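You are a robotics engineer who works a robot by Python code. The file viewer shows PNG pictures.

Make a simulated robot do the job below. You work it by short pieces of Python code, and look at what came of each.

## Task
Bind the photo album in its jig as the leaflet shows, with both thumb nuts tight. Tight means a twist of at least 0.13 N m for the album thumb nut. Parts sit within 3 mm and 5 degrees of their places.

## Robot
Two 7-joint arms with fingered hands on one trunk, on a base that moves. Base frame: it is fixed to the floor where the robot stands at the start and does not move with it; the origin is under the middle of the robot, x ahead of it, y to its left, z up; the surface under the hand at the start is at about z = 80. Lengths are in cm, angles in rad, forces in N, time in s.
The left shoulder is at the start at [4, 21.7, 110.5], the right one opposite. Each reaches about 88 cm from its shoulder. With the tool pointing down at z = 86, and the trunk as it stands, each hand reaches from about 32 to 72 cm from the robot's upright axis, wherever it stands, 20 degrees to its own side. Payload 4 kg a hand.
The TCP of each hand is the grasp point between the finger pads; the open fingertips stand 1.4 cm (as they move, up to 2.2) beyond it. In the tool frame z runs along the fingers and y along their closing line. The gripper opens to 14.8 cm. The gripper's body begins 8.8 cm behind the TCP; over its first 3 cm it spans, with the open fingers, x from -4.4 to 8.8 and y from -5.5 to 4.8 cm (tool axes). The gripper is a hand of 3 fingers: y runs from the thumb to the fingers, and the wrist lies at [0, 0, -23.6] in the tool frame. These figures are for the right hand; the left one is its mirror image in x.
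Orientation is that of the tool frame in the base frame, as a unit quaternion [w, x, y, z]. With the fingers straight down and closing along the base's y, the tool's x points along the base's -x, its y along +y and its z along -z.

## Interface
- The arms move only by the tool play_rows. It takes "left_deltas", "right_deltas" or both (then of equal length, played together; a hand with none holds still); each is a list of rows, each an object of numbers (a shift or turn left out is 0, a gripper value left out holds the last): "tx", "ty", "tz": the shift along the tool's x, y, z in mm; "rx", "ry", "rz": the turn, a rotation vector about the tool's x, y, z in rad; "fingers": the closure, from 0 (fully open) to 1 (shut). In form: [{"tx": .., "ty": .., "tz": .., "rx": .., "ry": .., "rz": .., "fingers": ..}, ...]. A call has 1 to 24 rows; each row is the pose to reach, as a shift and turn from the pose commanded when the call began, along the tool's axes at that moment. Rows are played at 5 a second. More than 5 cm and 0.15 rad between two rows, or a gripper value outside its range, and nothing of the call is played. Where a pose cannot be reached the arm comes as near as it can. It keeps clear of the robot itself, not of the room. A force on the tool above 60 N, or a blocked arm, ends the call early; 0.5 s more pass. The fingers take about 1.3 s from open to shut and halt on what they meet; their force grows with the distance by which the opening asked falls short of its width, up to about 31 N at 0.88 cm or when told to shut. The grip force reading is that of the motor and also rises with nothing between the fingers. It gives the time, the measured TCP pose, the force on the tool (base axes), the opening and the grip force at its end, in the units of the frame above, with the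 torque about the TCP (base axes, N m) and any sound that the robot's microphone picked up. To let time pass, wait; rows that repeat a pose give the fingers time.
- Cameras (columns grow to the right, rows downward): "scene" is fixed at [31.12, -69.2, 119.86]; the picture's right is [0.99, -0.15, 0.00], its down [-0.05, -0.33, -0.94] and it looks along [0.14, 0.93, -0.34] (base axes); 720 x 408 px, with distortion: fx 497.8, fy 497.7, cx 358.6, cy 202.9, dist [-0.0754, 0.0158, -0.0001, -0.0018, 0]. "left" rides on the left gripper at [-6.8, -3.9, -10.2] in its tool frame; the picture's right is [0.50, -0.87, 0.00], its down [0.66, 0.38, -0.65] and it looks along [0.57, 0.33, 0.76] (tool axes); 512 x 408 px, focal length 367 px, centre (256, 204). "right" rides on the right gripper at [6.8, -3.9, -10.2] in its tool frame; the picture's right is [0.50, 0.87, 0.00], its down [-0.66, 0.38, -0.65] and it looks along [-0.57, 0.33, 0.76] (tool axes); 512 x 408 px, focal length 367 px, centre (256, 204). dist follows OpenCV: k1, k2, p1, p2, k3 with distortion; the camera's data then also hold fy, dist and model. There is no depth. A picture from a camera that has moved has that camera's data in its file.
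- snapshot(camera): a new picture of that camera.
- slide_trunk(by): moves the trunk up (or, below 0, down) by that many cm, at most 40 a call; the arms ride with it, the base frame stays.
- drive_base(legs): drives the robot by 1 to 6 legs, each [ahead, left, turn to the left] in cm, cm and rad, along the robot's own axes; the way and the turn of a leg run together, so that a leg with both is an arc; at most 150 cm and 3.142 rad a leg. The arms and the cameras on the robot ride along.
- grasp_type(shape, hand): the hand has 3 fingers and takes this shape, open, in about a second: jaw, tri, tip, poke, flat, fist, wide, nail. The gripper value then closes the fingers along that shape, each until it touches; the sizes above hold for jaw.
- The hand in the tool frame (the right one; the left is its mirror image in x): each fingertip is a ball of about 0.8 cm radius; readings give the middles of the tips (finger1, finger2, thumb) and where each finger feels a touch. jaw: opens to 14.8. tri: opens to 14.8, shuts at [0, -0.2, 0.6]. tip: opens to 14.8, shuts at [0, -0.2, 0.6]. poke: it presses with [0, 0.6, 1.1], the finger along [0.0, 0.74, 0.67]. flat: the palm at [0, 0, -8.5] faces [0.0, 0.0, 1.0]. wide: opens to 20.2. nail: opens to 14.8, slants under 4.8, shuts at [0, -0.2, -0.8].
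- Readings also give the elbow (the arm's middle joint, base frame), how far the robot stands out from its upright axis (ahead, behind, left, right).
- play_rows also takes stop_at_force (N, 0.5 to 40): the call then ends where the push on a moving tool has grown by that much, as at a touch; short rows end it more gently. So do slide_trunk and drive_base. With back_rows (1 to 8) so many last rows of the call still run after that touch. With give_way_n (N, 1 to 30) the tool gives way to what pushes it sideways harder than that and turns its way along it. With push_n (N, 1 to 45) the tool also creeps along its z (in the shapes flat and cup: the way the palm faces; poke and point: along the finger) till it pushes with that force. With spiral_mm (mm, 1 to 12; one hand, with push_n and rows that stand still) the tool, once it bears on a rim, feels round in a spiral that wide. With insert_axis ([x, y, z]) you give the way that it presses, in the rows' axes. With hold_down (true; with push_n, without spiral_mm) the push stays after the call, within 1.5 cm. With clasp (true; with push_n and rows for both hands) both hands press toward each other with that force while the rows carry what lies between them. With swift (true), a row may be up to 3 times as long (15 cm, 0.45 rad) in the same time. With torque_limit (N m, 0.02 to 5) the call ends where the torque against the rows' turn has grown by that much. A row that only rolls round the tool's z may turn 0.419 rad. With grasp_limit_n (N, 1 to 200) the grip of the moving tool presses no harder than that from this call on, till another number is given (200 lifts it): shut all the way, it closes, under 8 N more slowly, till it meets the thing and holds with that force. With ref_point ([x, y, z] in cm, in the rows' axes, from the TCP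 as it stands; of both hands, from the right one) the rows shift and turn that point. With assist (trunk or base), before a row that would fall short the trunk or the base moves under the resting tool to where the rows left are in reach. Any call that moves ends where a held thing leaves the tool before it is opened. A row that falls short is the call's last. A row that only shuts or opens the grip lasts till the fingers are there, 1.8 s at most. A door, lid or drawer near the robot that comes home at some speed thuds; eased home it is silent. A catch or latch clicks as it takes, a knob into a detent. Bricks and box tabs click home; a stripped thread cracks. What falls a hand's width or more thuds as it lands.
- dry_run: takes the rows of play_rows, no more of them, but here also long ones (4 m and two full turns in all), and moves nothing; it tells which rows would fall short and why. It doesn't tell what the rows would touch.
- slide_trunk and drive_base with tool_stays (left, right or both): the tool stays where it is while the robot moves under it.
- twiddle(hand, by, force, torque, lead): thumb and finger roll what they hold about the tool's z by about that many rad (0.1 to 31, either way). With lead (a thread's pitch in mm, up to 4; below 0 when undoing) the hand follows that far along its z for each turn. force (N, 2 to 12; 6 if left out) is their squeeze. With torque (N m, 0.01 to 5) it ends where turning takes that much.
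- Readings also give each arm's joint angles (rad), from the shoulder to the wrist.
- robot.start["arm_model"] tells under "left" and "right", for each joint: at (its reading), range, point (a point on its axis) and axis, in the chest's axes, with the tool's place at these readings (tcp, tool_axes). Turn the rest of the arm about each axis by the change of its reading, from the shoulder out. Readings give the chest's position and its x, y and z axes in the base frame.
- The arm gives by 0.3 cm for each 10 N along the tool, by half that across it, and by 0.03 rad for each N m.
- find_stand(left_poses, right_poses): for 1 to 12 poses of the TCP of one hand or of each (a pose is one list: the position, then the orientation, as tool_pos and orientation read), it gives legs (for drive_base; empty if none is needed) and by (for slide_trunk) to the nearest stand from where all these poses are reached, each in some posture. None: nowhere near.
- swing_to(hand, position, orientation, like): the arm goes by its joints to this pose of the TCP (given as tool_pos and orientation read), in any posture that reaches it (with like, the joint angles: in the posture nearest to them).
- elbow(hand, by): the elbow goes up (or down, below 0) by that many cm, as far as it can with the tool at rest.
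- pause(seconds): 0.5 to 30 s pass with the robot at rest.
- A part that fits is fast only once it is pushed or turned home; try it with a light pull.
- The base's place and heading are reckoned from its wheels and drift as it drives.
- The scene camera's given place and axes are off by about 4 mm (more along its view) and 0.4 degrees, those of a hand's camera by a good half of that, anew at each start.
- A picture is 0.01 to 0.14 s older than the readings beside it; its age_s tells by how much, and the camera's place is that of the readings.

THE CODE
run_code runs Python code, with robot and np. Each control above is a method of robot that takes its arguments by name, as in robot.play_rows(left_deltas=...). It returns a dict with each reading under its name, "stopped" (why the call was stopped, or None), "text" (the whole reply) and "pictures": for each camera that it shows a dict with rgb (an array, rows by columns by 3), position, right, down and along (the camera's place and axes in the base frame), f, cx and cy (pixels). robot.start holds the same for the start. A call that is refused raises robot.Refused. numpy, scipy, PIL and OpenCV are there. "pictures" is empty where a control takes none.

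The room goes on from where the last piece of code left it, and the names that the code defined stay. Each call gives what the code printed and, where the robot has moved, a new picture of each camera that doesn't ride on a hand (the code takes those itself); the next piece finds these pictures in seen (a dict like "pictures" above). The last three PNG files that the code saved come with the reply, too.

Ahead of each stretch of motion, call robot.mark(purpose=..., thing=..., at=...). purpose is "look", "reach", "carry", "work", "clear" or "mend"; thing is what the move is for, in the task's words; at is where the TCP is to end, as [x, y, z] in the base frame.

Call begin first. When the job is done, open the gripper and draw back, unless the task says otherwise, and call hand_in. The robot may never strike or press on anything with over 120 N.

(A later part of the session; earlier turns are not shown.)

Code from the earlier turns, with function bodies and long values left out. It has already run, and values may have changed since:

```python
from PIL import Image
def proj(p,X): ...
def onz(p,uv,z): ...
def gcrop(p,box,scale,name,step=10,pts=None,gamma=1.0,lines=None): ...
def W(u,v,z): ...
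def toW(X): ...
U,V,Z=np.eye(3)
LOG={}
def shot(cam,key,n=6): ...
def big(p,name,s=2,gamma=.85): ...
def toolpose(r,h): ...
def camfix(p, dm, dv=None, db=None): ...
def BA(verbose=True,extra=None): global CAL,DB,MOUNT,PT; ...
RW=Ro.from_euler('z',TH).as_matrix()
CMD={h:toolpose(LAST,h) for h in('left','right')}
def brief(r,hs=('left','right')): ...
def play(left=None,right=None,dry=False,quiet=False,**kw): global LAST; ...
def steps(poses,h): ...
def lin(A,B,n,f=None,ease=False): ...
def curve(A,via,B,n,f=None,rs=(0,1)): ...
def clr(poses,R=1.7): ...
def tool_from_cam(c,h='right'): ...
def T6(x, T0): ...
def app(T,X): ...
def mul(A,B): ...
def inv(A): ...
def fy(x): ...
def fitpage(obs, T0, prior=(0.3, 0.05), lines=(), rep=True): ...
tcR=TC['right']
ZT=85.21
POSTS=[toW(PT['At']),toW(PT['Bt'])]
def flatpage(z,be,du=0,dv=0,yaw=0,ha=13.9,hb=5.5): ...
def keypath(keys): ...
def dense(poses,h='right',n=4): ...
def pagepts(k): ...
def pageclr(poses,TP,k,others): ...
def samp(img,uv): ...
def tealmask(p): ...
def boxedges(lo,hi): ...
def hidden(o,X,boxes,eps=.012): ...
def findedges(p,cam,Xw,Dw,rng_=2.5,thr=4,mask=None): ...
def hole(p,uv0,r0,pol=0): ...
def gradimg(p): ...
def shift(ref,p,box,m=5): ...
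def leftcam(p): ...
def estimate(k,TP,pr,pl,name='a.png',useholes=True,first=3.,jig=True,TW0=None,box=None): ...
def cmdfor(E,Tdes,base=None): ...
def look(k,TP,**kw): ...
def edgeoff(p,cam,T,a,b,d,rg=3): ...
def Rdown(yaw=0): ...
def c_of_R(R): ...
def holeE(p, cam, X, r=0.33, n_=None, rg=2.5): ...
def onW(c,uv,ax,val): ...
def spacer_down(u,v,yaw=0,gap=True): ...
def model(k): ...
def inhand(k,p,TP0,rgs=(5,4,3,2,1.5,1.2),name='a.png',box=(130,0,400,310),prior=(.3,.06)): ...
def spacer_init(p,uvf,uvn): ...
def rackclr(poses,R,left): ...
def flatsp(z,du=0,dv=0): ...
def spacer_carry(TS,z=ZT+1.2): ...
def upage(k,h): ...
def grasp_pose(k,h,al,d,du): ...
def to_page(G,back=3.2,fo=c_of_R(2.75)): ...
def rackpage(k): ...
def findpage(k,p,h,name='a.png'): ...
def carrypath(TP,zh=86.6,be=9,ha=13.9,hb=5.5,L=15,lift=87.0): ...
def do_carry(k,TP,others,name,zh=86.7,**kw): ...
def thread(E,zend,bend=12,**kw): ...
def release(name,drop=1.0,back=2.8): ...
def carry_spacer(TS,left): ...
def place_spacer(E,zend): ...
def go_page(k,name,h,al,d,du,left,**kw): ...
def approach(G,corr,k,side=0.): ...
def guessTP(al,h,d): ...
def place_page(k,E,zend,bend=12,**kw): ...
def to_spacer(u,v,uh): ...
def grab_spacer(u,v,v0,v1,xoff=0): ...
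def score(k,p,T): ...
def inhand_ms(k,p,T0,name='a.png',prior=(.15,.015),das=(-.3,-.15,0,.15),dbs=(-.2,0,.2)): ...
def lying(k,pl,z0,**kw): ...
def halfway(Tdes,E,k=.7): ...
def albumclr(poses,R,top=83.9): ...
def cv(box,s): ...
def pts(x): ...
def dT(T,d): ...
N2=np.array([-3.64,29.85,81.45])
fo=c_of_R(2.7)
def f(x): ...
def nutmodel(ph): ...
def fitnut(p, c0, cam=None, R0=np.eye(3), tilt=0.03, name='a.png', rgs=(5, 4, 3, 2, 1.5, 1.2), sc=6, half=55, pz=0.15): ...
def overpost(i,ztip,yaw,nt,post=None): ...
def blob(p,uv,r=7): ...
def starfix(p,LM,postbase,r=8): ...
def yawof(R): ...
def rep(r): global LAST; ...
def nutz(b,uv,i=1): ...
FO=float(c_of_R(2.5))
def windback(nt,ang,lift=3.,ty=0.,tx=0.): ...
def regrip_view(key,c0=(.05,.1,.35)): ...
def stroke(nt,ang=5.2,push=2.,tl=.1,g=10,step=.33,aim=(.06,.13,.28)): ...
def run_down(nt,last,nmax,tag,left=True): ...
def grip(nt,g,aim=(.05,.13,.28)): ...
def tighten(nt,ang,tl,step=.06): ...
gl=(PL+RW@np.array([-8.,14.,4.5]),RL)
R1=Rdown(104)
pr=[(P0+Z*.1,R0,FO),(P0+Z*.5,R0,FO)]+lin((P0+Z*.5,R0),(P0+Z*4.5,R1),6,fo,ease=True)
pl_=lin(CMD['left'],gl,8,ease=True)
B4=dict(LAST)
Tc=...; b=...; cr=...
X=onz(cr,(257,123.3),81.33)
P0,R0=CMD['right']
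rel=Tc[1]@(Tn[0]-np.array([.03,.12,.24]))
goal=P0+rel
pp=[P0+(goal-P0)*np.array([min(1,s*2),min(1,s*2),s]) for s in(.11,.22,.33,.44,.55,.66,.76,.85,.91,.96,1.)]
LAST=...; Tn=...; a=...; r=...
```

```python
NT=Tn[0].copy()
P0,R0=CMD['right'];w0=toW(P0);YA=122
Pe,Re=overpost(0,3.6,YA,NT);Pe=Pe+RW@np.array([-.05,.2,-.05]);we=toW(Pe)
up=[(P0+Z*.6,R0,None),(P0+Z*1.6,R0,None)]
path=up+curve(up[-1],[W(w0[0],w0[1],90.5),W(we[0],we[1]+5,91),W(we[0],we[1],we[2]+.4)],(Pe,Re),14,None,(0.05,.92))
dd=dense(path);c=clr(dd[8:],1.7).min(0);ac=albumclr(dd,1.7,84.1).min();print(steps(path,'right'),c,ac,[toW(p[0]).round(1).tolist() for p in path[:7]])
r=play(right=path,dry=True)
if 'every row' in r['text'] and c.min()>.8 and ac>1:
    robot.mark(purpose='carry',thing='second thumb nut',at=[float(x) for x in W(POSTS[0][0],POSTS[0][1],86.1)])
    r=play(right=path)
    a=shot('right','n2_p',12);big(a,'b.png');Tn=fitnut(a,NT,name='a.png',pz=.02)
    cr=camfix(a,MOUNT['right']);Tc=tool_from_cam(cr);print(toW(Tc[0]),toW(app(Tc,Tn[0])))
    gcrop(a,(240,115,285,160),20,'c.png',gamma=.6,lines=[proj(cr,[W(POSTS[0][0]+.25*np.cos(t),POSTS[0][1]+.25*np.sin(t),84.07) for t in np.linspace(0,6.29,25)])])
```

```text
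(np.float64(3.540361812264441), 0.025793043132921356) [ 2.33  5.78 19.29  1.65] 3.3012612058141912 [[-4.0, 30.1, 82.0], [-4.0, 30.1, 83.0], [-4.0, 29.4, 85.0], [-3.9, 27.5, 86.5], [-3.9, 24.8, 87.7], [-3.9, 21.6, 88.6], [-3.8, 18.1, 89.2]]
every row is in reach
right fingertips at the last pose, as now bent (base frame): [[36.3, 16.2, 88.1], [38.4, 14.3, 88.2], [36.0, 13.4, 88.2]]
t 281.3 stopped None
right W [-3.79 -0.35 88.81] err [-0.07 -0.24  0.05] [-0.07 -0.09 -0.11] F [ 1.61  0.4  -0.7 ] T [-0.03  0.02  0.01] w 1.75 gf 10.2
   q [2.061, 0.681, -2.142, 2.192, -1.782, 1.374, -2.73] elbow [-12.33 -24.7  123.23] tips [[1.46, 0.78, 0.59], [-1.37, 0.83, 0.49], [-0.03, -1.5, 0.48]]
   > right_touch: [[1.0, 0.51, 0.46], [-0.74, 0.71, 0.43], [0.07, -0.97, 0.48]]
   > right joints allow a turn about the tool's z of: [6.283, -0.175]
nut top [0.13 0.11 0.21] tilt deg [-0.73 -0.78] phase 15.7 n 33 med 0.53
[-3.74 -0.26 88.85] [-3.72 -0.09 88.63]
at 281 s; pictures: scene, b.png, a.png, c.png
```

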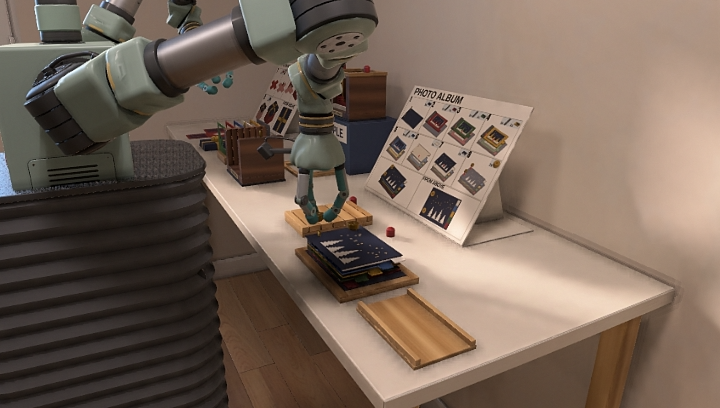

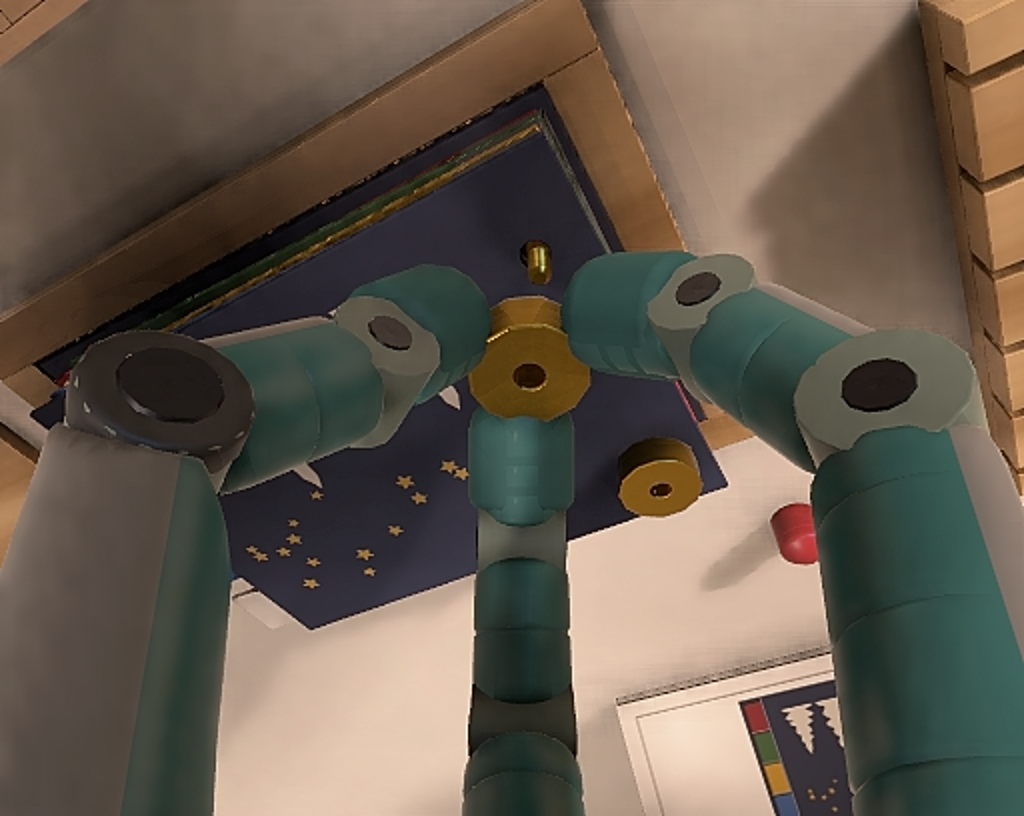

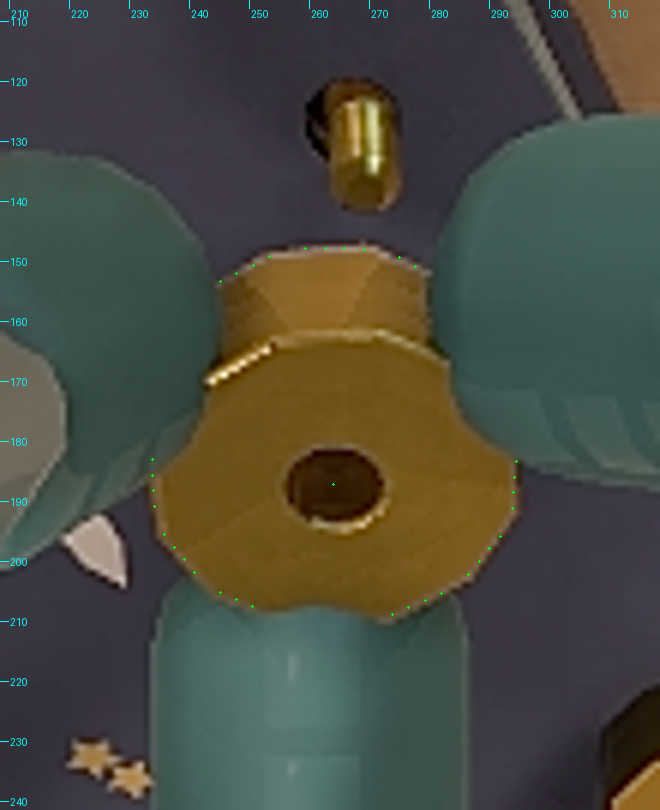

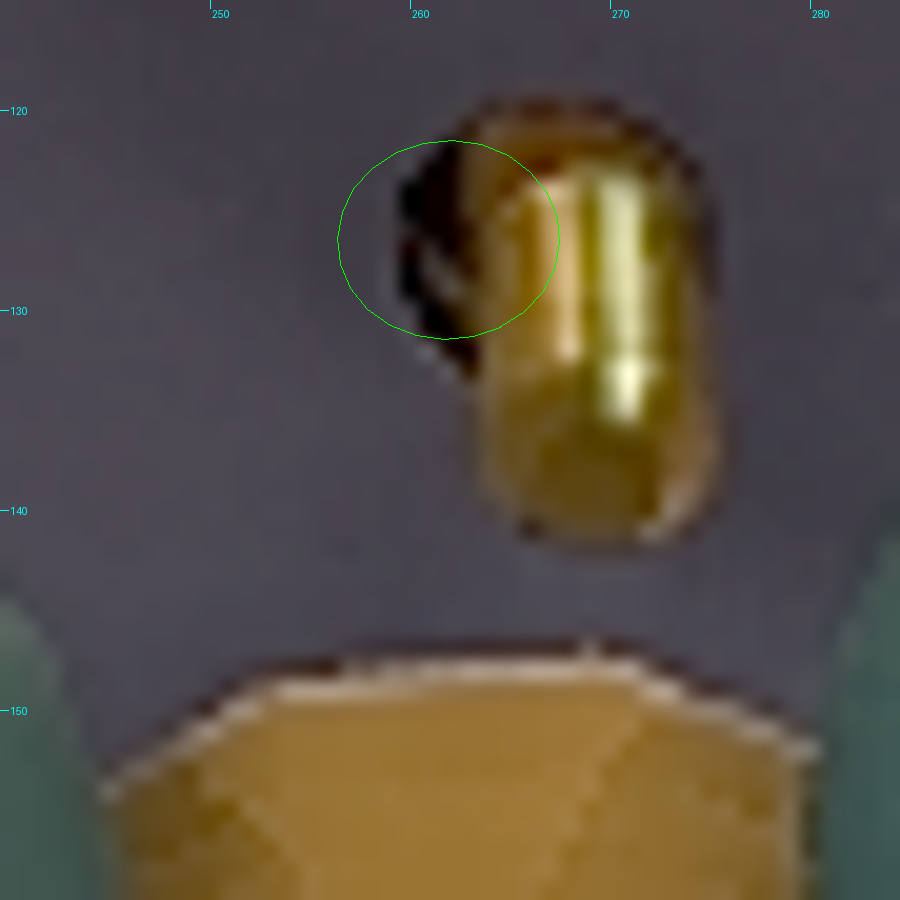

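```python
a=LOG['n2_p'];NT=Tn[0].copy()
Rn=np.c_[RW@U,-RW@V,-Z]
XB=onz(cr,(330.3,245.3),85.54);TB=fitnut(a,XB,cam=cr,R0=Rn,name='b.png',pz=.3,sc=10,half=32,rgs=(3,2,1.5,1.2),tilt=.01)
XA=onz(cr,(269.4,138.8),ZT);print('A tip',toW(XA),'B top',toW(TB[0]),toW(XB),'dist',np.linalg.norm((XB-XA)[:2]))
nut=app(Tc,NT);print('tip-nut',(XA-nut)@RW)
for dz in(-.1,.1):
    print(dz,(onz(cr,(269.4,138.8),ZT+dz)-nut)@RW,np.linalg.norm((onz(cr,(330.3,245.3),85.54+dz)-onz(cr,(269.4,138.8),ZT+dz))[:2]))
gcrop(a,(300,205,370,265),14,'a.png',gamma=.45,lines=[proj(cr,app(TB,[[r_*np.cos(t),r_*np.sin(t),z] for t in np.linspace(0,6.29,25)])) for r_,z in((.75,1.33),)])
```

```text
nut top [43.74 17.21 85.6 ] tilt deg [ 0.01 -0.04] phase 16.9 n 48 med 0.13
A tip [-3.52  0.13 85.21] B top [ 3.46  0.14 85.6 ] [ 3.59  0.12 85.54] dist 7.111266595026975
tip-nut [ 0.2   0.21 -3.42]
-0.1 [ 0.25  0.19 -3.52] 7.166109327670496
0.1 [ 0.14  0.24 -3.32] 7.056423914244515
at 281 s; pictures: b.png, a.png
```

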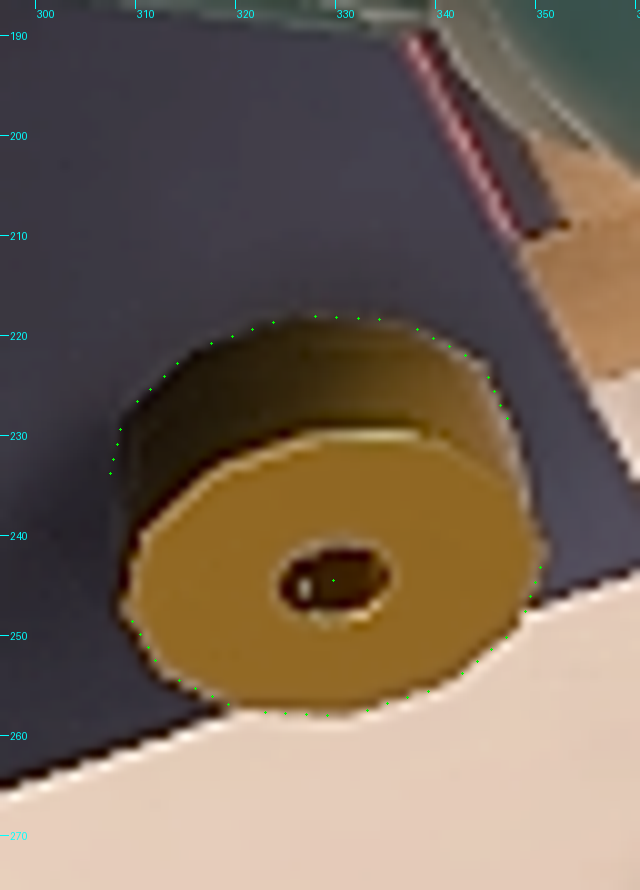

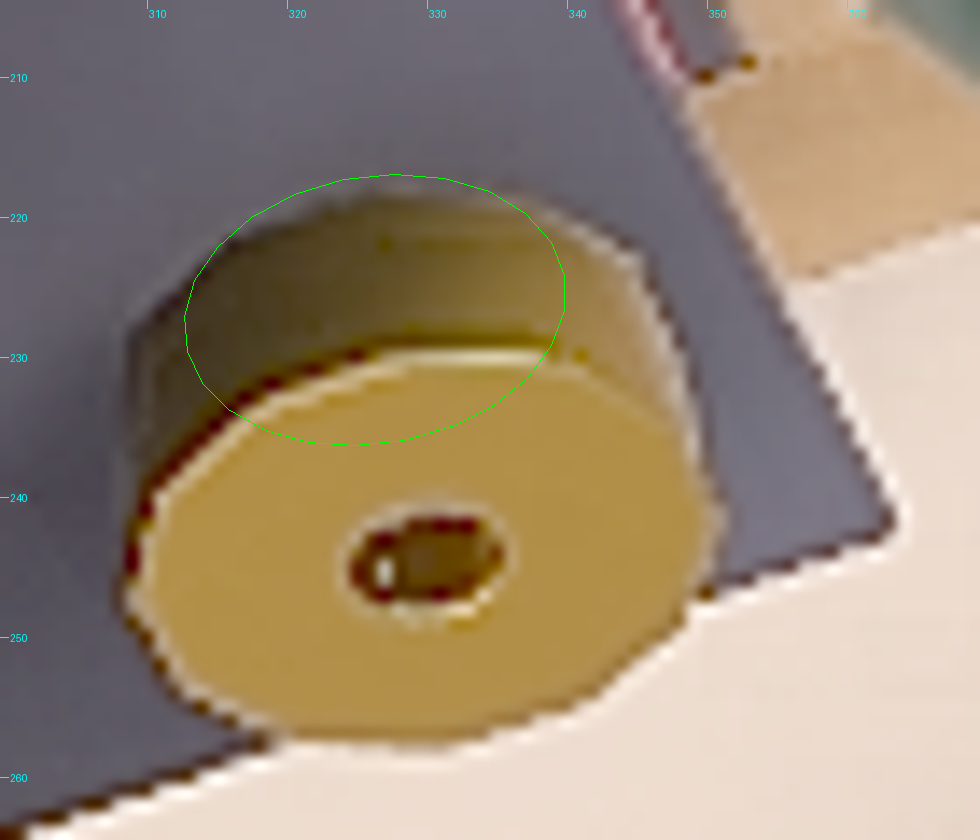

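```python
AB=TB[0]-XA
P0,R0=CMD['right'];goal=(P0+RW@np.array([.19,.22,-1.72]),R0)
r=play(right=lin(CMD['right'],goal,4,ease=True))
a=shot('right','n2_q',10);c=camfix(a,MOUNT['right']);Tc=tool_from_cam(c);Tn=fitnut(a,NT,name='a.png',pz=.02)
TB2=fitnut(a,TB[0],cam=c,R0=Rn,name='b.png',pz=.05,sc=10,half=32,rgs=(4,3,2,1.5,1.2),tilt=.01)
nut=app(Tc,Tn[0]);print('tip-nut',(TB2[0]-AB-nut)@RW)
gcrop(a,(240,120,285,165),20,'c.png',gamma=.6,lines=[proj(c,[np.r_[nut[:2],84.1]+[.25*np.cos(t),.25*np.sin(t),0] for t in np.linspace(0,6.29,25)])])
```

```text
t 282.5 stopped None
right W [-3.43 -0.04 86.99] err [ 0.09 -0.15 -0.05] [-0.07 -0.09 -0.11] F [-0.19 -0.25 -0.5 ] T [-0.02  0.01 -0.01] w 1.74 gf 10.3
   q [2.019, 0.667, -2.154, 2.185, -1.82, 1.347, -2.698] elbow [-11.81 -24.36 121.84] tips [[1.46, 0.78, 0.59], [-1.37, 0.83, 0.49], [-0.03, -1.5, 0.48]]
   > right_touch: [[0.91, 0.55, 0.52], [-0.73, 0.72, 0.5], [0.05, -1.01, 0.52]]
   > right joints allow a turn about the tool's z of: [6.283, -0.349]
nut top [0.12 0.11 0.21] tilt deg [-0.32 -0.37] phase 13.4 n 30 med 0.4
nut top [43.64 17.05 85.6 ] tilt deg [-0.05  0.03] phase 17.9 n 48 med 0.13
tip-nut [-0.18 -0.02 -1.59]
at 283 s; pictures: scene, a.png, b.png, c.png
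```

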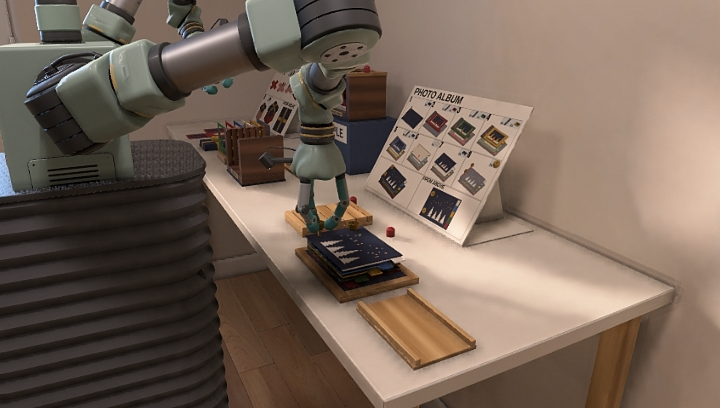

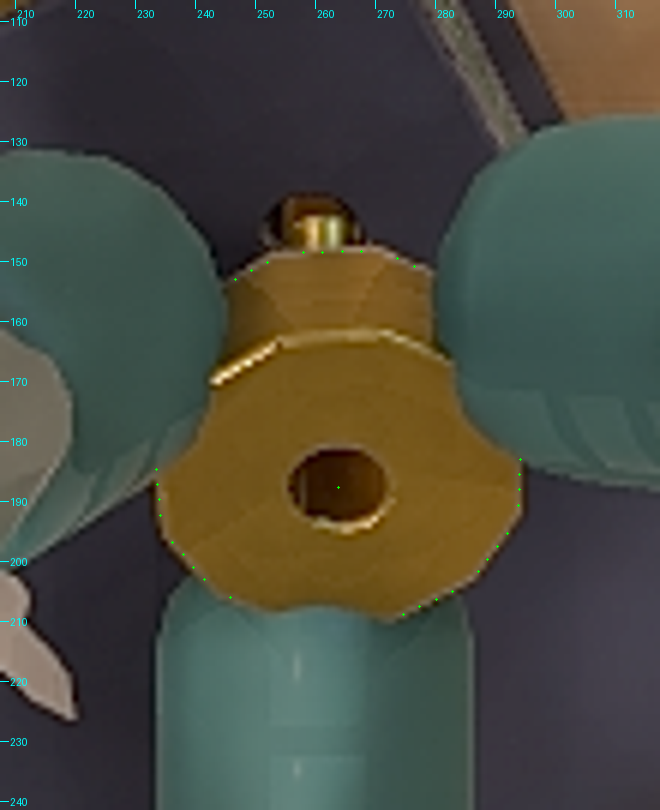

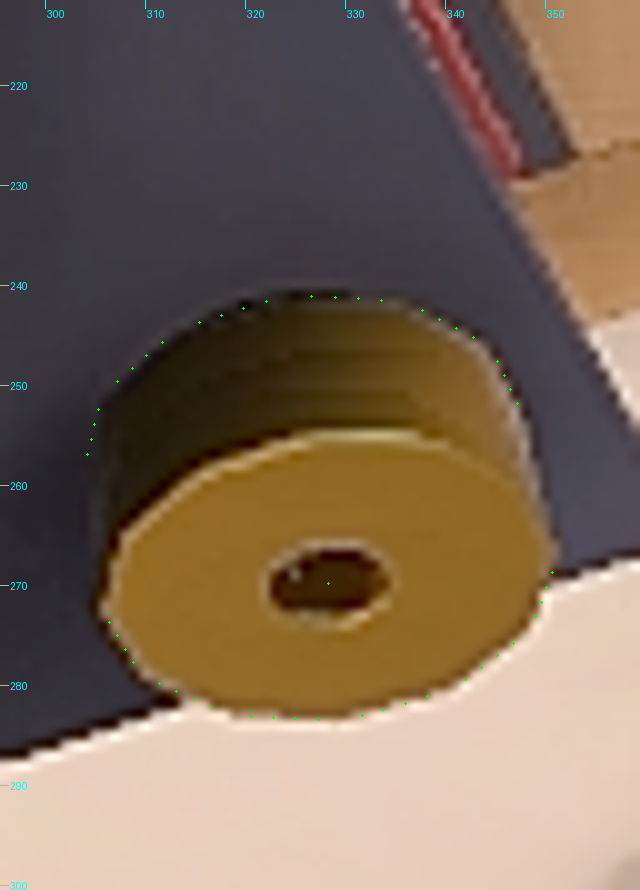

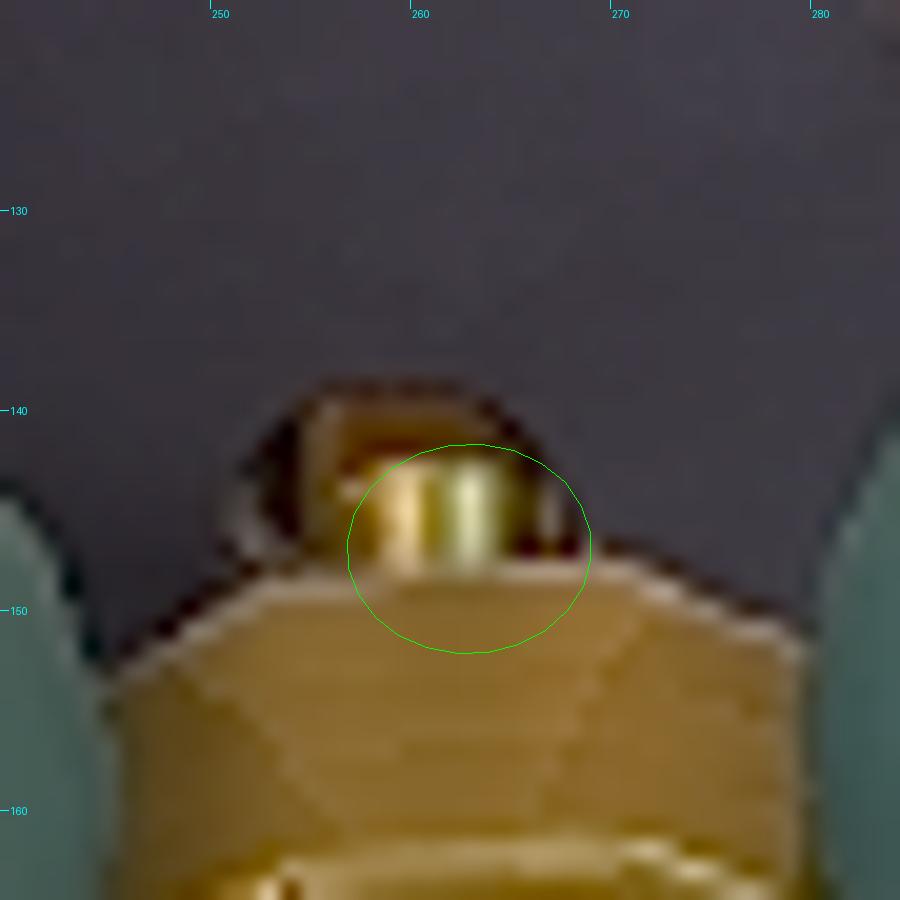

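```python
P0,R0=CMD['right'];z0=toW(toolpose(LAST,'right')[0])[2];P1=P0+RW@np.array([-.19,-.03,0])
path=[(P1,R0,None),(P1-Z*.08,R0,None)]+lin((P1-Z*.08,R0),(P1-Z*1.45,R0),10)
r=play(right=path,stop_at_force=2.5)
print('went down',z0-toW(toolpose(r,'right')[0])[2])
a=shot('right','n2_r',10);c=camfix(a,MOUNT['right']);Tc=tool_from_cam(c);Tn=fitnut(a,NT,name='a.png',pz=.03)
TB3=fitnut(a,TB2[0],cam=c,R0=Rn,name='b.png',pz=.05,sc=10,half=32,rgs=(4,3,2,1.5,1.2),tilt=.01)
nut=app(Tc,Tn[0]);print('tip-nut',(TB3[0]-AB-nut)@RW)
```

```text
t 284.5 stopped stopped in row 7 (right hand): the force on the tool changed by as much as was asked; the commanded pose now lies on the row's line, as far along as the tool got
right W [-3.71  0.13 86.62] err [0. 0. 0.] [0. 0. 0.] F [-0.19  0.06  1.4 ] T [ 0.    0.06 -0.01] w 1.75 gf 9.8
   q [2.009, 0.667, -2.155, 2.194, -1.833, 1.34, -2.683] elbow [-11.58 -24.33 122.11] tips [[1.46, 0.78, 0.59], [-1.37, 0.83, 0.49], [-0.03, -1.5, 0.48]]
   > right_touch: [[0.98, 0.51, 0.43], [-0.73, 0.7, 0.42], [0.1, -1.05, 0.45]]
   > right joints allow a turn about the tool's z of: [6.283, -0.349]
   > stopped in row 7 (right hand): the force on the tool changed by as much as was asked; the commanded pose now lies on the row's line, as far along as the tool got
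went down 0.36999999999999034
nut top [0.13 0.09 0.19] tilt deg [-0.58 -0.7 ] phase 8.1 n 30 med 0.44
nut top [43.81 17.19 85.62] tilt deg [-0.02  0.17] phase 17.0 n 47 med 0.16
tip-nut [ 0.27 -0.13 -1.32]
at 284 s; pictures: scene, a.png, b.png
```

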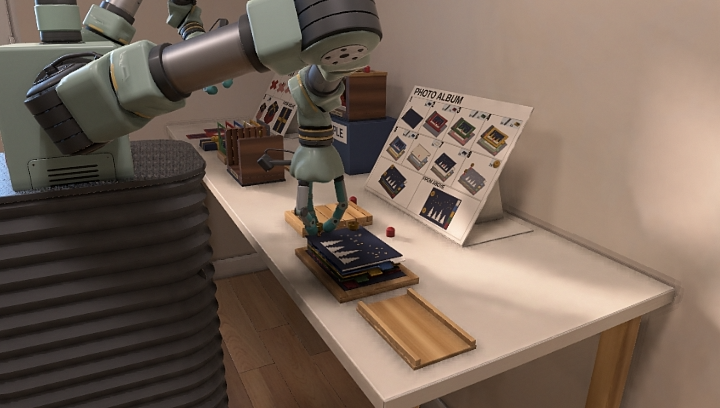

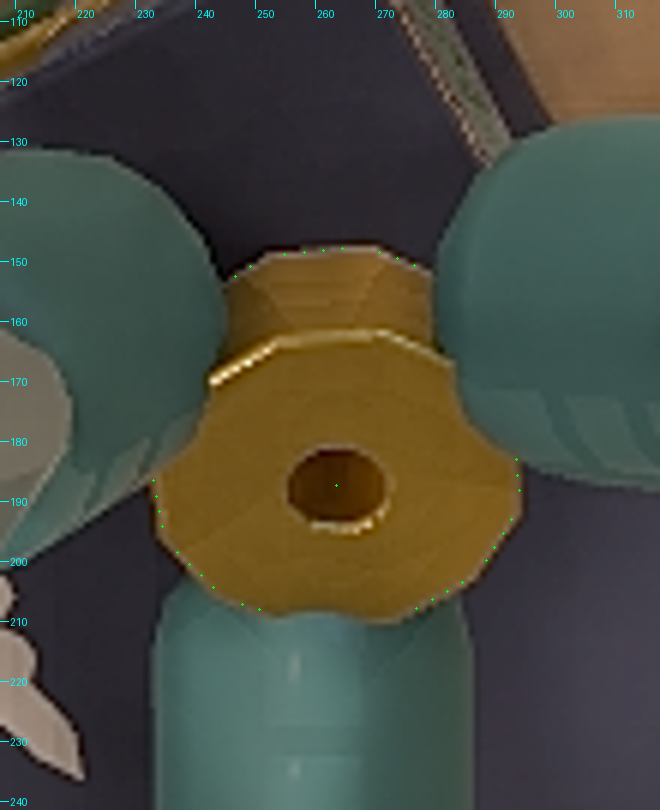

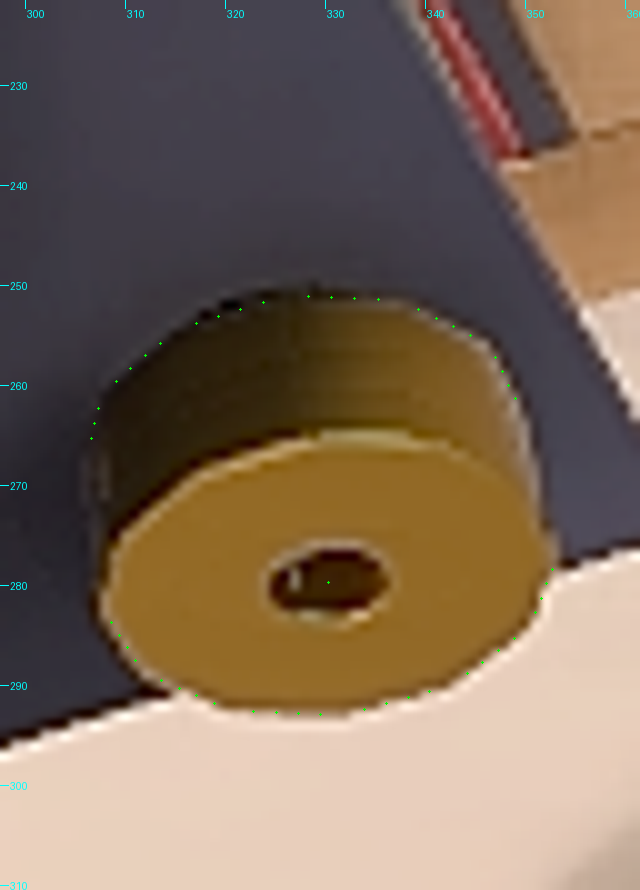

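```python
P0,R0=CMD['right'];z0=toW(P0)[2];d=RW@np.array([.24,-.12,0])
path=[(P0+d*s,R0,None) for s in np.linspace(0,1,8)[1:]]+[(P0+d,R0,None)]*5
r=play(right=path,push_n=2.5)
print('went down',z0-toW(toolpose(r,'right')[0])[2])
a=shot('right','n2_s',10);c=camfix(a,MOUNT['right']);Tc=tool_from_cam(c);Tn=fitnut(a,NT,name='a.png',pz=.03)
TB3=fitnut(a,TB2[0],cam=c,R0=Rn,name='b.png',pz=.05,sc=10,half=32,rgs=(4,3,2,1.5,1.2),tilt=.01)
nut=app(Tc,Tn[0]);print('tip-nut',(TB3[0]-AB-nut)@RW)
```

```text
t 287.0 stopped None
right W [-3.62 -0.09 85.89] err [0. 0. 0.] [0. 0. 0.] F [-0.96 -1.58  0.9 ] T [-0.02  0.03  0.  ] w 1.73 gf 9.9
   q [1.995, 0.665, -2.161, 2.185, -1.845, 1.333, -2.683] elbow [-11.71 -24.39 121.22] tips [[1.48, 0.77, 0.5], [-1.37, 0.83, 0.49], [-0.02, -1.44, 0.58]]
   > left_mean force: [0.08, -0.22, -0.01]
   > right_mean force: [-0.72, -0.32, 0.07]
   > right_touch: [[1.11, 0.5, 0.51], [-0.79, 0.68, 0.44], [0.16, -0.9, 0.45]]
   > right joints allow a turn about the tool's z of: [6.283, -0.349]
went down 0.730000000000004
nut top [0.1  0.14 0.2 ] tilt deg [-0.24 -0.26] phase 12.2 n 28 med 0.22
nut top [43.57 17.2  85.59] tilt deg [-0.05  0.02] phase 18.0 n 48 med 0.14
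tip-nut [-0.19  0.04 -0.54]
at 287 s; pictures: scene, a.png, b.png
```

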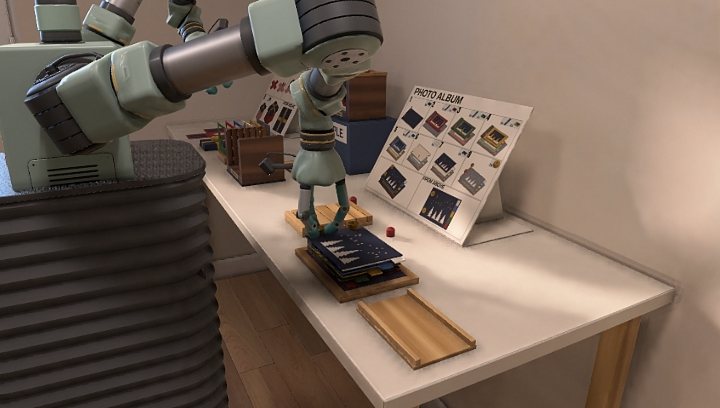

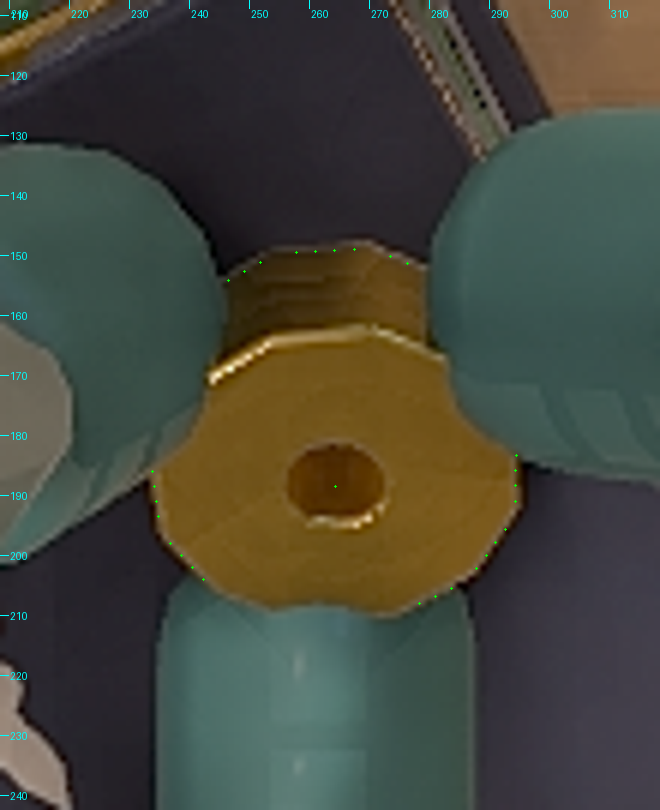

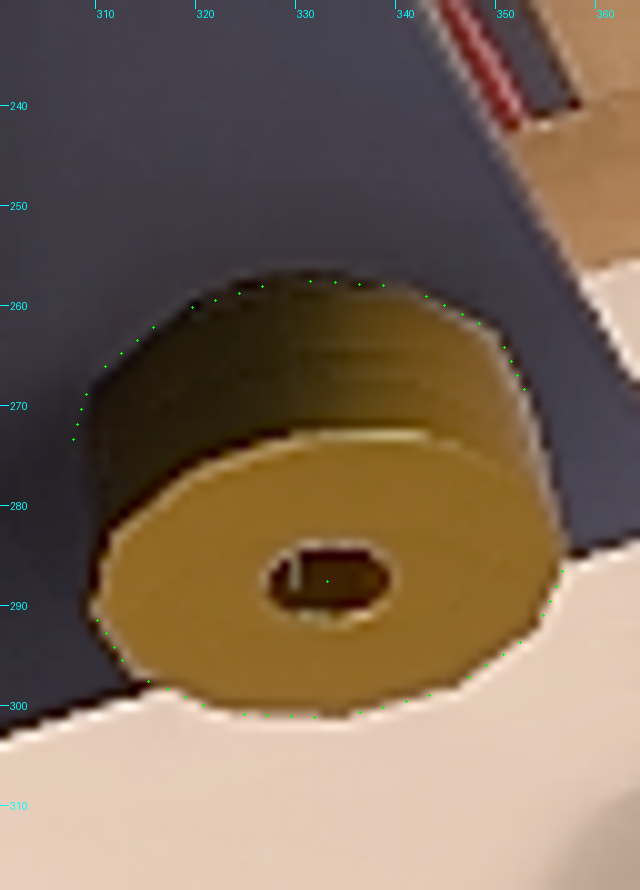

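```python
robot.mark(purpose='work',thing='second thumb nut',at=[float(x) for x in W(POSTS[0][0],POSTS[0][1],85.7)])
nt=Tn[0].copy();ph0=fitnut.ph
rows=[{'rz':float(x)} for x in np.r_[.12,.36,np.linspace(.66,5.4,16)]]
r=robot.play_rows(right_deltas=rows,ref_point=[float(nt[0]),float(nt[1]),0.],push_n=2.5,torque_limit=.08);rep(r);print(toW(r['right_elbow']))
def holeview(a,T,name='c.png',zs=(.33,.5)):
    c=proj(tcR,T[0])[0];u,v=int(round(c[0])),int(round(c[1]))
    return gcrop(a,(u-12,v-12,u+12,v+12),20,name,gamma=.55,step=500,lines=[proj(tcR,app(T,[[.14*np.cos(t),.14*np.sin(t),z] for t in np.linspace(0,6.29,25)])) for z in zs])
if not r['stopped']:
    r=windback(nt,5.4,lift=2.0);rep(r)
    a=shot('right','n2_w1',10);Tn=fitnut(a,[.08,.12,.35],name='a.png',pz=.3);holeview(a,Tn);print('angle',(yawof(CMD['right'][1])-fitnut.ph)%30)
```

```text
t 291.3 z [-3.46 -0.09 85.67] q7 2.426 F [-0.89 -1.7   3.5 ] T [-0.03 -0.01  0.  ] w 1.75 gf 9.7 [[1.48, 0.77, 0.5], [-1.37, 0.83, 0.49], [0.0, -1.42, 0.56]]
   > right_touch: [[1.11, 0.54, 0.49], [-0.78, 0.68, 0.53], [0.12, -0.92, 0.48]]
   > right joints allow a turn about the tool's z of: [1.047, -5.76]
[-11.52 -27.1  107.24]
t 295.3 z [-3.57 -0.01 85.96] q7 -2.688 F [-0.79 -0.47  0.  ] T [ 0.02  0.02 -0.02] w 3.74 gf 0.0 [[2.3, 1.34, 0.43], [-2.29, 1.35, 0.58], [0.0, -2.44, 0.48]]
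   > right joints allow a turn about the tool's z of: [6.283, -0.349]
nut top [0.17 0.04 0.07] tilt deg [-0.22 -0.14] phase 18.3 n 48 med 0.13
angle 13.489232690131928
at 295 s; pictures: scene, a.png, c.png
```

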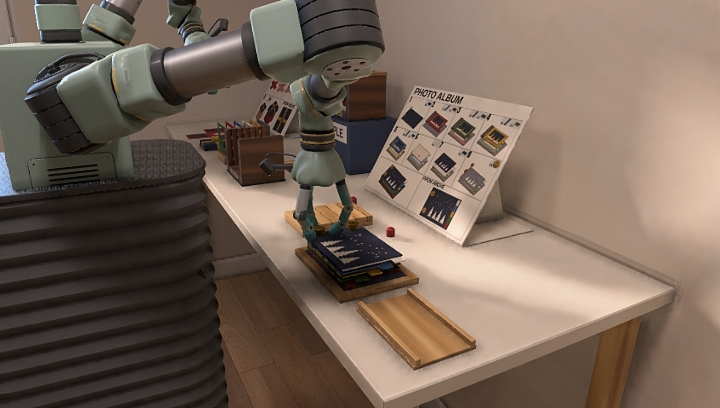

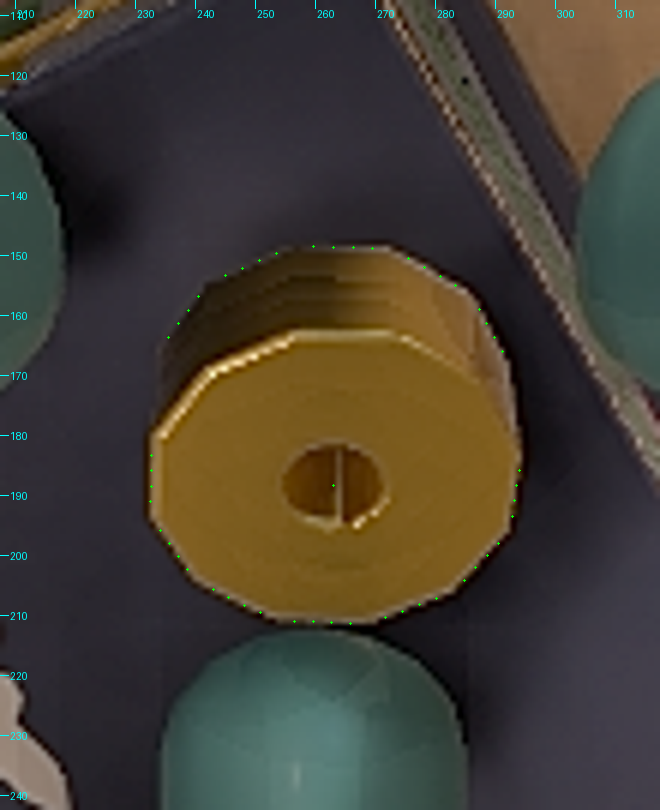

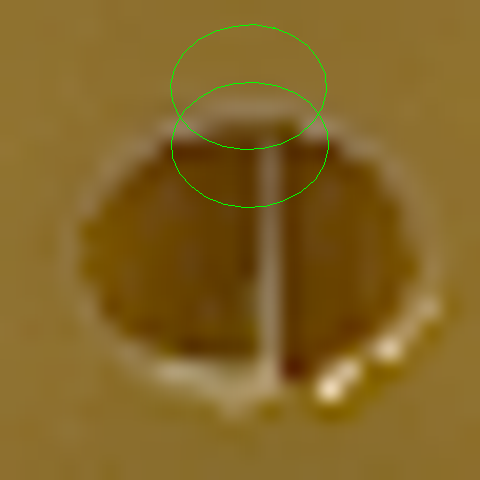

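```python
def stroke2(nt,ang=5.4,tl=.07,g=10,step=.36,aim=(.08,.12,.17)):
    d=np.array(nt)-np.array(aim);d=np.where(np.abs(d)>.11,d,0);b_={'tx':float(d[0]*10),'ty':float(d[1]*10),'tz':float(d[2]*10)}
    r=robot.play_rows(right_deltas=([dict(b_)] if d.any() else [])+[dict(b_,fingers=1.0)],grasp_limit_n=g);rep(r)
    nt=np.array(nt)-d;n=int(np.ceil((ang-.36)/step))
    rows=[{'rz':float(x)} for x in np.r_[.12,np.linspace(.36,ang,n+1)]];y0=yawof(CMD['right'][1])
    r=robot.play_rows(right_deltas=rows,ref_point=[float(nt[0]),float(nt[1]),0.],torque_limit=tl);rep(r)
    turned=np.radians((y0-yawof(CMD['right'][1])+5)%360-5);print('turned',round(turned,2));return r,turned,nt
def windback2(nt,ang,lift=0.):
    n=int(np.ceil(ang/.41));b={'tz':-lift}
    rows=[dict(b,fingers=FO)]+([dict(b)] if lift else [])+[dict(b,rz=-.12)]+[dict(b,rz=float(-x)) for x in np.linspace(.12,ang,n+1)[1:]]
    r=robot.play_rows(right_deltas=rows,ref_point=[float(nt[0]),float(nt[1]),0.]);rep(r);return r
def view2(key,name):
    a=shot('right',key,10);T=fitnut(a,[.08,.12,.25],name='a.png',pz=.3);holeview(a,T,name);print('angle',round((yawof(CMD['right'][1])-fitnut.ph)%30,1));return T
r,tu,nt=stroke2(Tn[0])
if not r['stopped']:
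    windback2(nt,5.4);Tn=view2('n2_w2','b.png')
    if np.hypot(*Tn[0][:2])<.4 and -.1<Tn[0][2]<.5:
        r,tu,nt=stroke2(Tn[0],step=.3)
        if not r['stopped']:
            windback2(nt,5.4);Tn=view2('n2_w3','c.png')
```

```text
t 296.9 z [-3.53 -0.06 85.94] q7 -2.686 F [ 0.44 -1.52 -0.6 ] T [ 0.01 -0.01  0.02] w 1.85 gf 7.3 [[1.52, 0.76, 0.48], [-1.23, 0.73, 0.51], [0.01, -1.62, 0.48]]
   > right_mean force: [0.2, -0.1, 0.13]
   > right_touch: [[1.01, 0.55, 0.5], [-0.8, 0.48, 0.53], [0.28, -0.98, 0.49]]
   > right joints allow a turn about the tool's z of: [6.283, -0.349]
t 300.7 z [-3.44  0.04 85.87] q7 2.419 F [-0.79 -0.79 -0.3 ] T [0.   0.   0.04] w 1.79 gf 6.7 [[1.63, 0.73, 0.54], [-1.27, 0.8, 0.6], [0.04, -1.55, 0.54]]
   > right_touch: [[1.07, 0.61, 0.42], [-0.69, 0.62, 0.64], [0.22, -1.04, 0.63]]
   > right joints allow a turn about the tool's z of: [1.047, -5.76]
turned 5.39
t 305.4 z [-3.55  0.1  85.89] q7 -2.691 F [ 0.28 -0.41 -1.3 ] T [-0.03 -0.01 -0.03] w 3.67 gf 0.0 [[2.21, 1.26, 0.52], [-2.21, 1.29, 0.65], [0.02, -2.48, 0.62]]
   > right joints allow a turn about the tool's z of: [6.283, -0.349]
nut top [ 0.2  -0.01  0.15] tilt deg [-0.28 -0.12] phase 27.0 n 48 med 0.11
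angle 4.7
t 307.2 z [-3.64 -0.06 85.81] q7 -2.688 F [ 0.31 -0.32  0.6 ] T [-0.03  0.    0.  ] w 1.92 gf 10.4 [[1.49, 0.78, 0.49], [-1.31, 0.71, 0.46], [0.01, -1.51, 0.49]]
   > right_touch: [[0.98, 0.61, 0.51], [-0.78, 0.51, 0.52], [0.04, -0.95, 0.54]]
   > right joints allow a turn about the tool's z of: [6.283, -0.349]
t 311.6 z [-3.58  0.   85.93] q7 2.436 F [ 0.92 -0.1  -0.1 ] T [-0.02 -0.    0.05] w 1.87 gf 6.8 [[1.51, 0.85, 0.43], [-1.39, 0.71, 0.6], [0.05, -1.63, 0.52]]
   > right_touch: [[0.98, 0.76, 0.55], [-0.98, 0.47, 0.61], [-0.03, -1.14, 0.51]]
   > right joints allow a turn about the tool's z of: [1.047, -5.76]
turned 5.4
t 316.4 z [-3.56  0.02 85.87] q7 -2.679 F [ 0.31 -0.63  0.5 ] T [-0.02  0.04 -0.02] w 3.54 gf 0.0 [[2.15, 1.34, 0.52], [-2.22, 1.29, 0.62], [0.04, -2.58, 0.64]]
   > right joints allow a turn about the tool's z of: [6.283, -0.349]
nut top [0.14 0.07 0.26] tilt deg [-0.07 -0.04] phase 5.0 n 48 med 0.17
angle 26.7
at 316 s; pictures: scene, b.png, a.png, c.png
```

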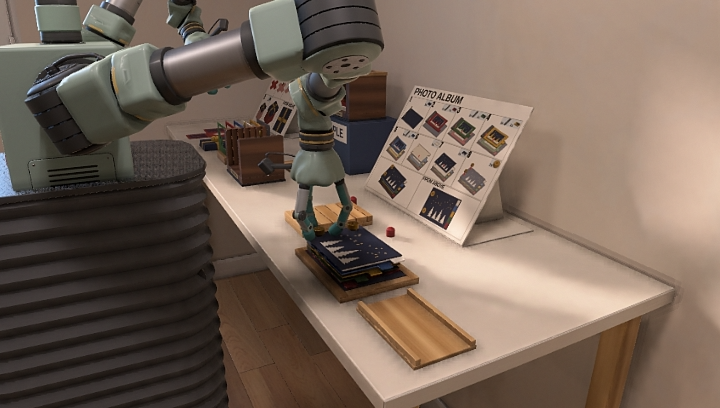

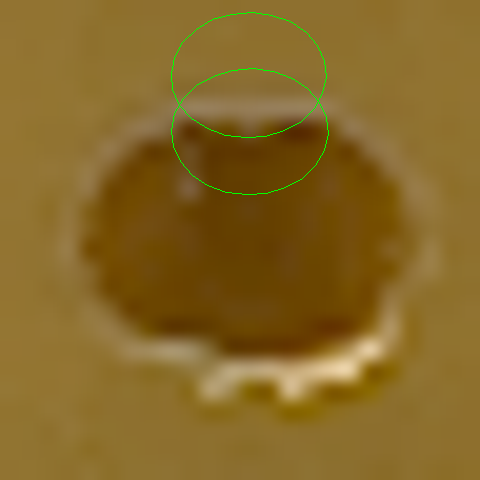

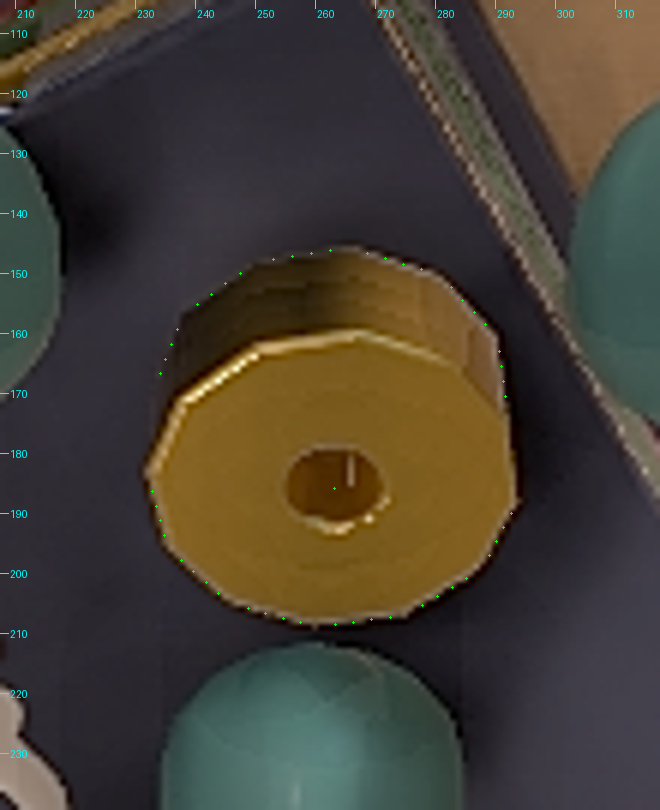

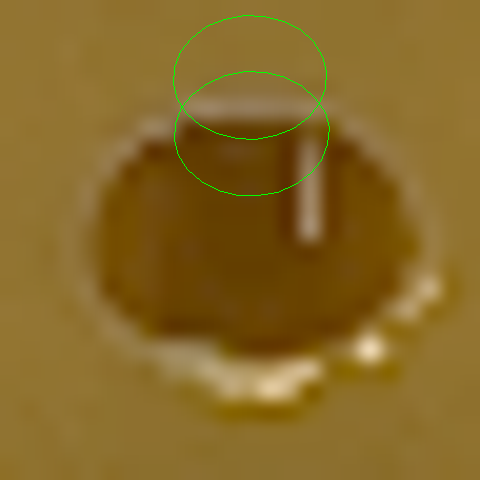

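```python
r,tu,nt=stroke2(Tn[0],step=.27,g=12,aim=(.1,.1,.15))
if not r['stopped']:
    windback2(nt,5.4);Tn=view2('n2_w4','c.png')
else:
    a=shot('right','n2_st',8);Tg=fitnut(a,list(nt),name='a.png',pz=.1);holeview(a,Tg)
ims=[]
for k in[k for k in('n2_w1','n2_w2','n2_w3','n2_w4') if k in LOG]:
    T=fitnut(LOG[k],[.1,.08,.2],name='tmp.jpg',pz=.3);c=proj(tcR,T[0])[0];u,v=int(round(c[0])),int(round(c[1]));A=LOG[k]['f32'][v-12:v+12,u-12:u+12]
    m=A[9:16,8:16].reshape(-1,3).mean(0);ims.append(np.clip((A-m)*5+128,0,255).astype(np.uint8))
Image.fromarray(np.concatenate(ims,1)).resize((400*len(ims),400),Image.BICUBIC).save('b.png')
```

```text
t 318.0 z [-3.73 -0.05 85.74] q7 -2.677 F [-1.01  0.13 -0.3 ] T [ 0.   -0.02 -0.01] w 1.82 gf 8.1 [[1.49, 0.78, 0.44], [-1.26, 0.81, 0.6], [-0.05, -1.5, 0.45]]
   > right_touch: [[0.83, 0.71, 0.44], [-0.92, 0.48, 0.54], [-0.13, -1.11, 0.5]]
   > right joints allow a turn about the tool's z of: [6.283, -0.349]
t 322.8 z [-3.67 -0.03 85.76] q7 2.435 F [-0.79 -0.47 -0.1 ] T [-0.01 -0.04  0.01] w 1.69 gf 8.4 [[1.42, 0.95, 0.51], [-1.42, 0.63, 0.59], [0.01, -1.51, 0.62]]
   > right_touch: [[0.91, 0.65, 0.51], [-0.88, 0.57, 0.57], [-0.14, -1.04, 0.64]]
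   > right joints allow a turn about the tool's z of: [1.047, -5.76]
turned 5.4
t 327.4 z [-3.76 -0.06 85.77] q7 -2.679 F [-0.07 -0.51  0.  ] T [-0.03 -0.01 -0.03] w 3.55 gf 0.1 [[2.23, 1.32, 0.58], [-2.18, 1.26, 0.61], [-0.01, -2.54, 0.64]]
   > right joints allow a turn about the tool's z of: [6.283, -0.349]
nut top [0.12 0.1  0.17] tilt deg [-0.09 -0.07] phase 16.6 n 47 med 0.1
angle 15.2
nut top [0.17 0.04 0.06] tilt deg [-0.19 -0.12] phase 18.3 n 48 med 0.13
nut top [ 0.2  -0.02  0.15] tilt deg [-0.28 -0.11] phase 27.0 n 48 med 0.11
nut top [0.14 0.07 0.26] tilt deg [-0.06 -0.03] phase 5.0 n 48 med 0.17
nut top [0.11 0.11 0.19] tilt deg [-0.01  0.04] phase 16.0 n 48 med 0.11
at 327 s; pictures: scene, a.png, c.png, b.png
```

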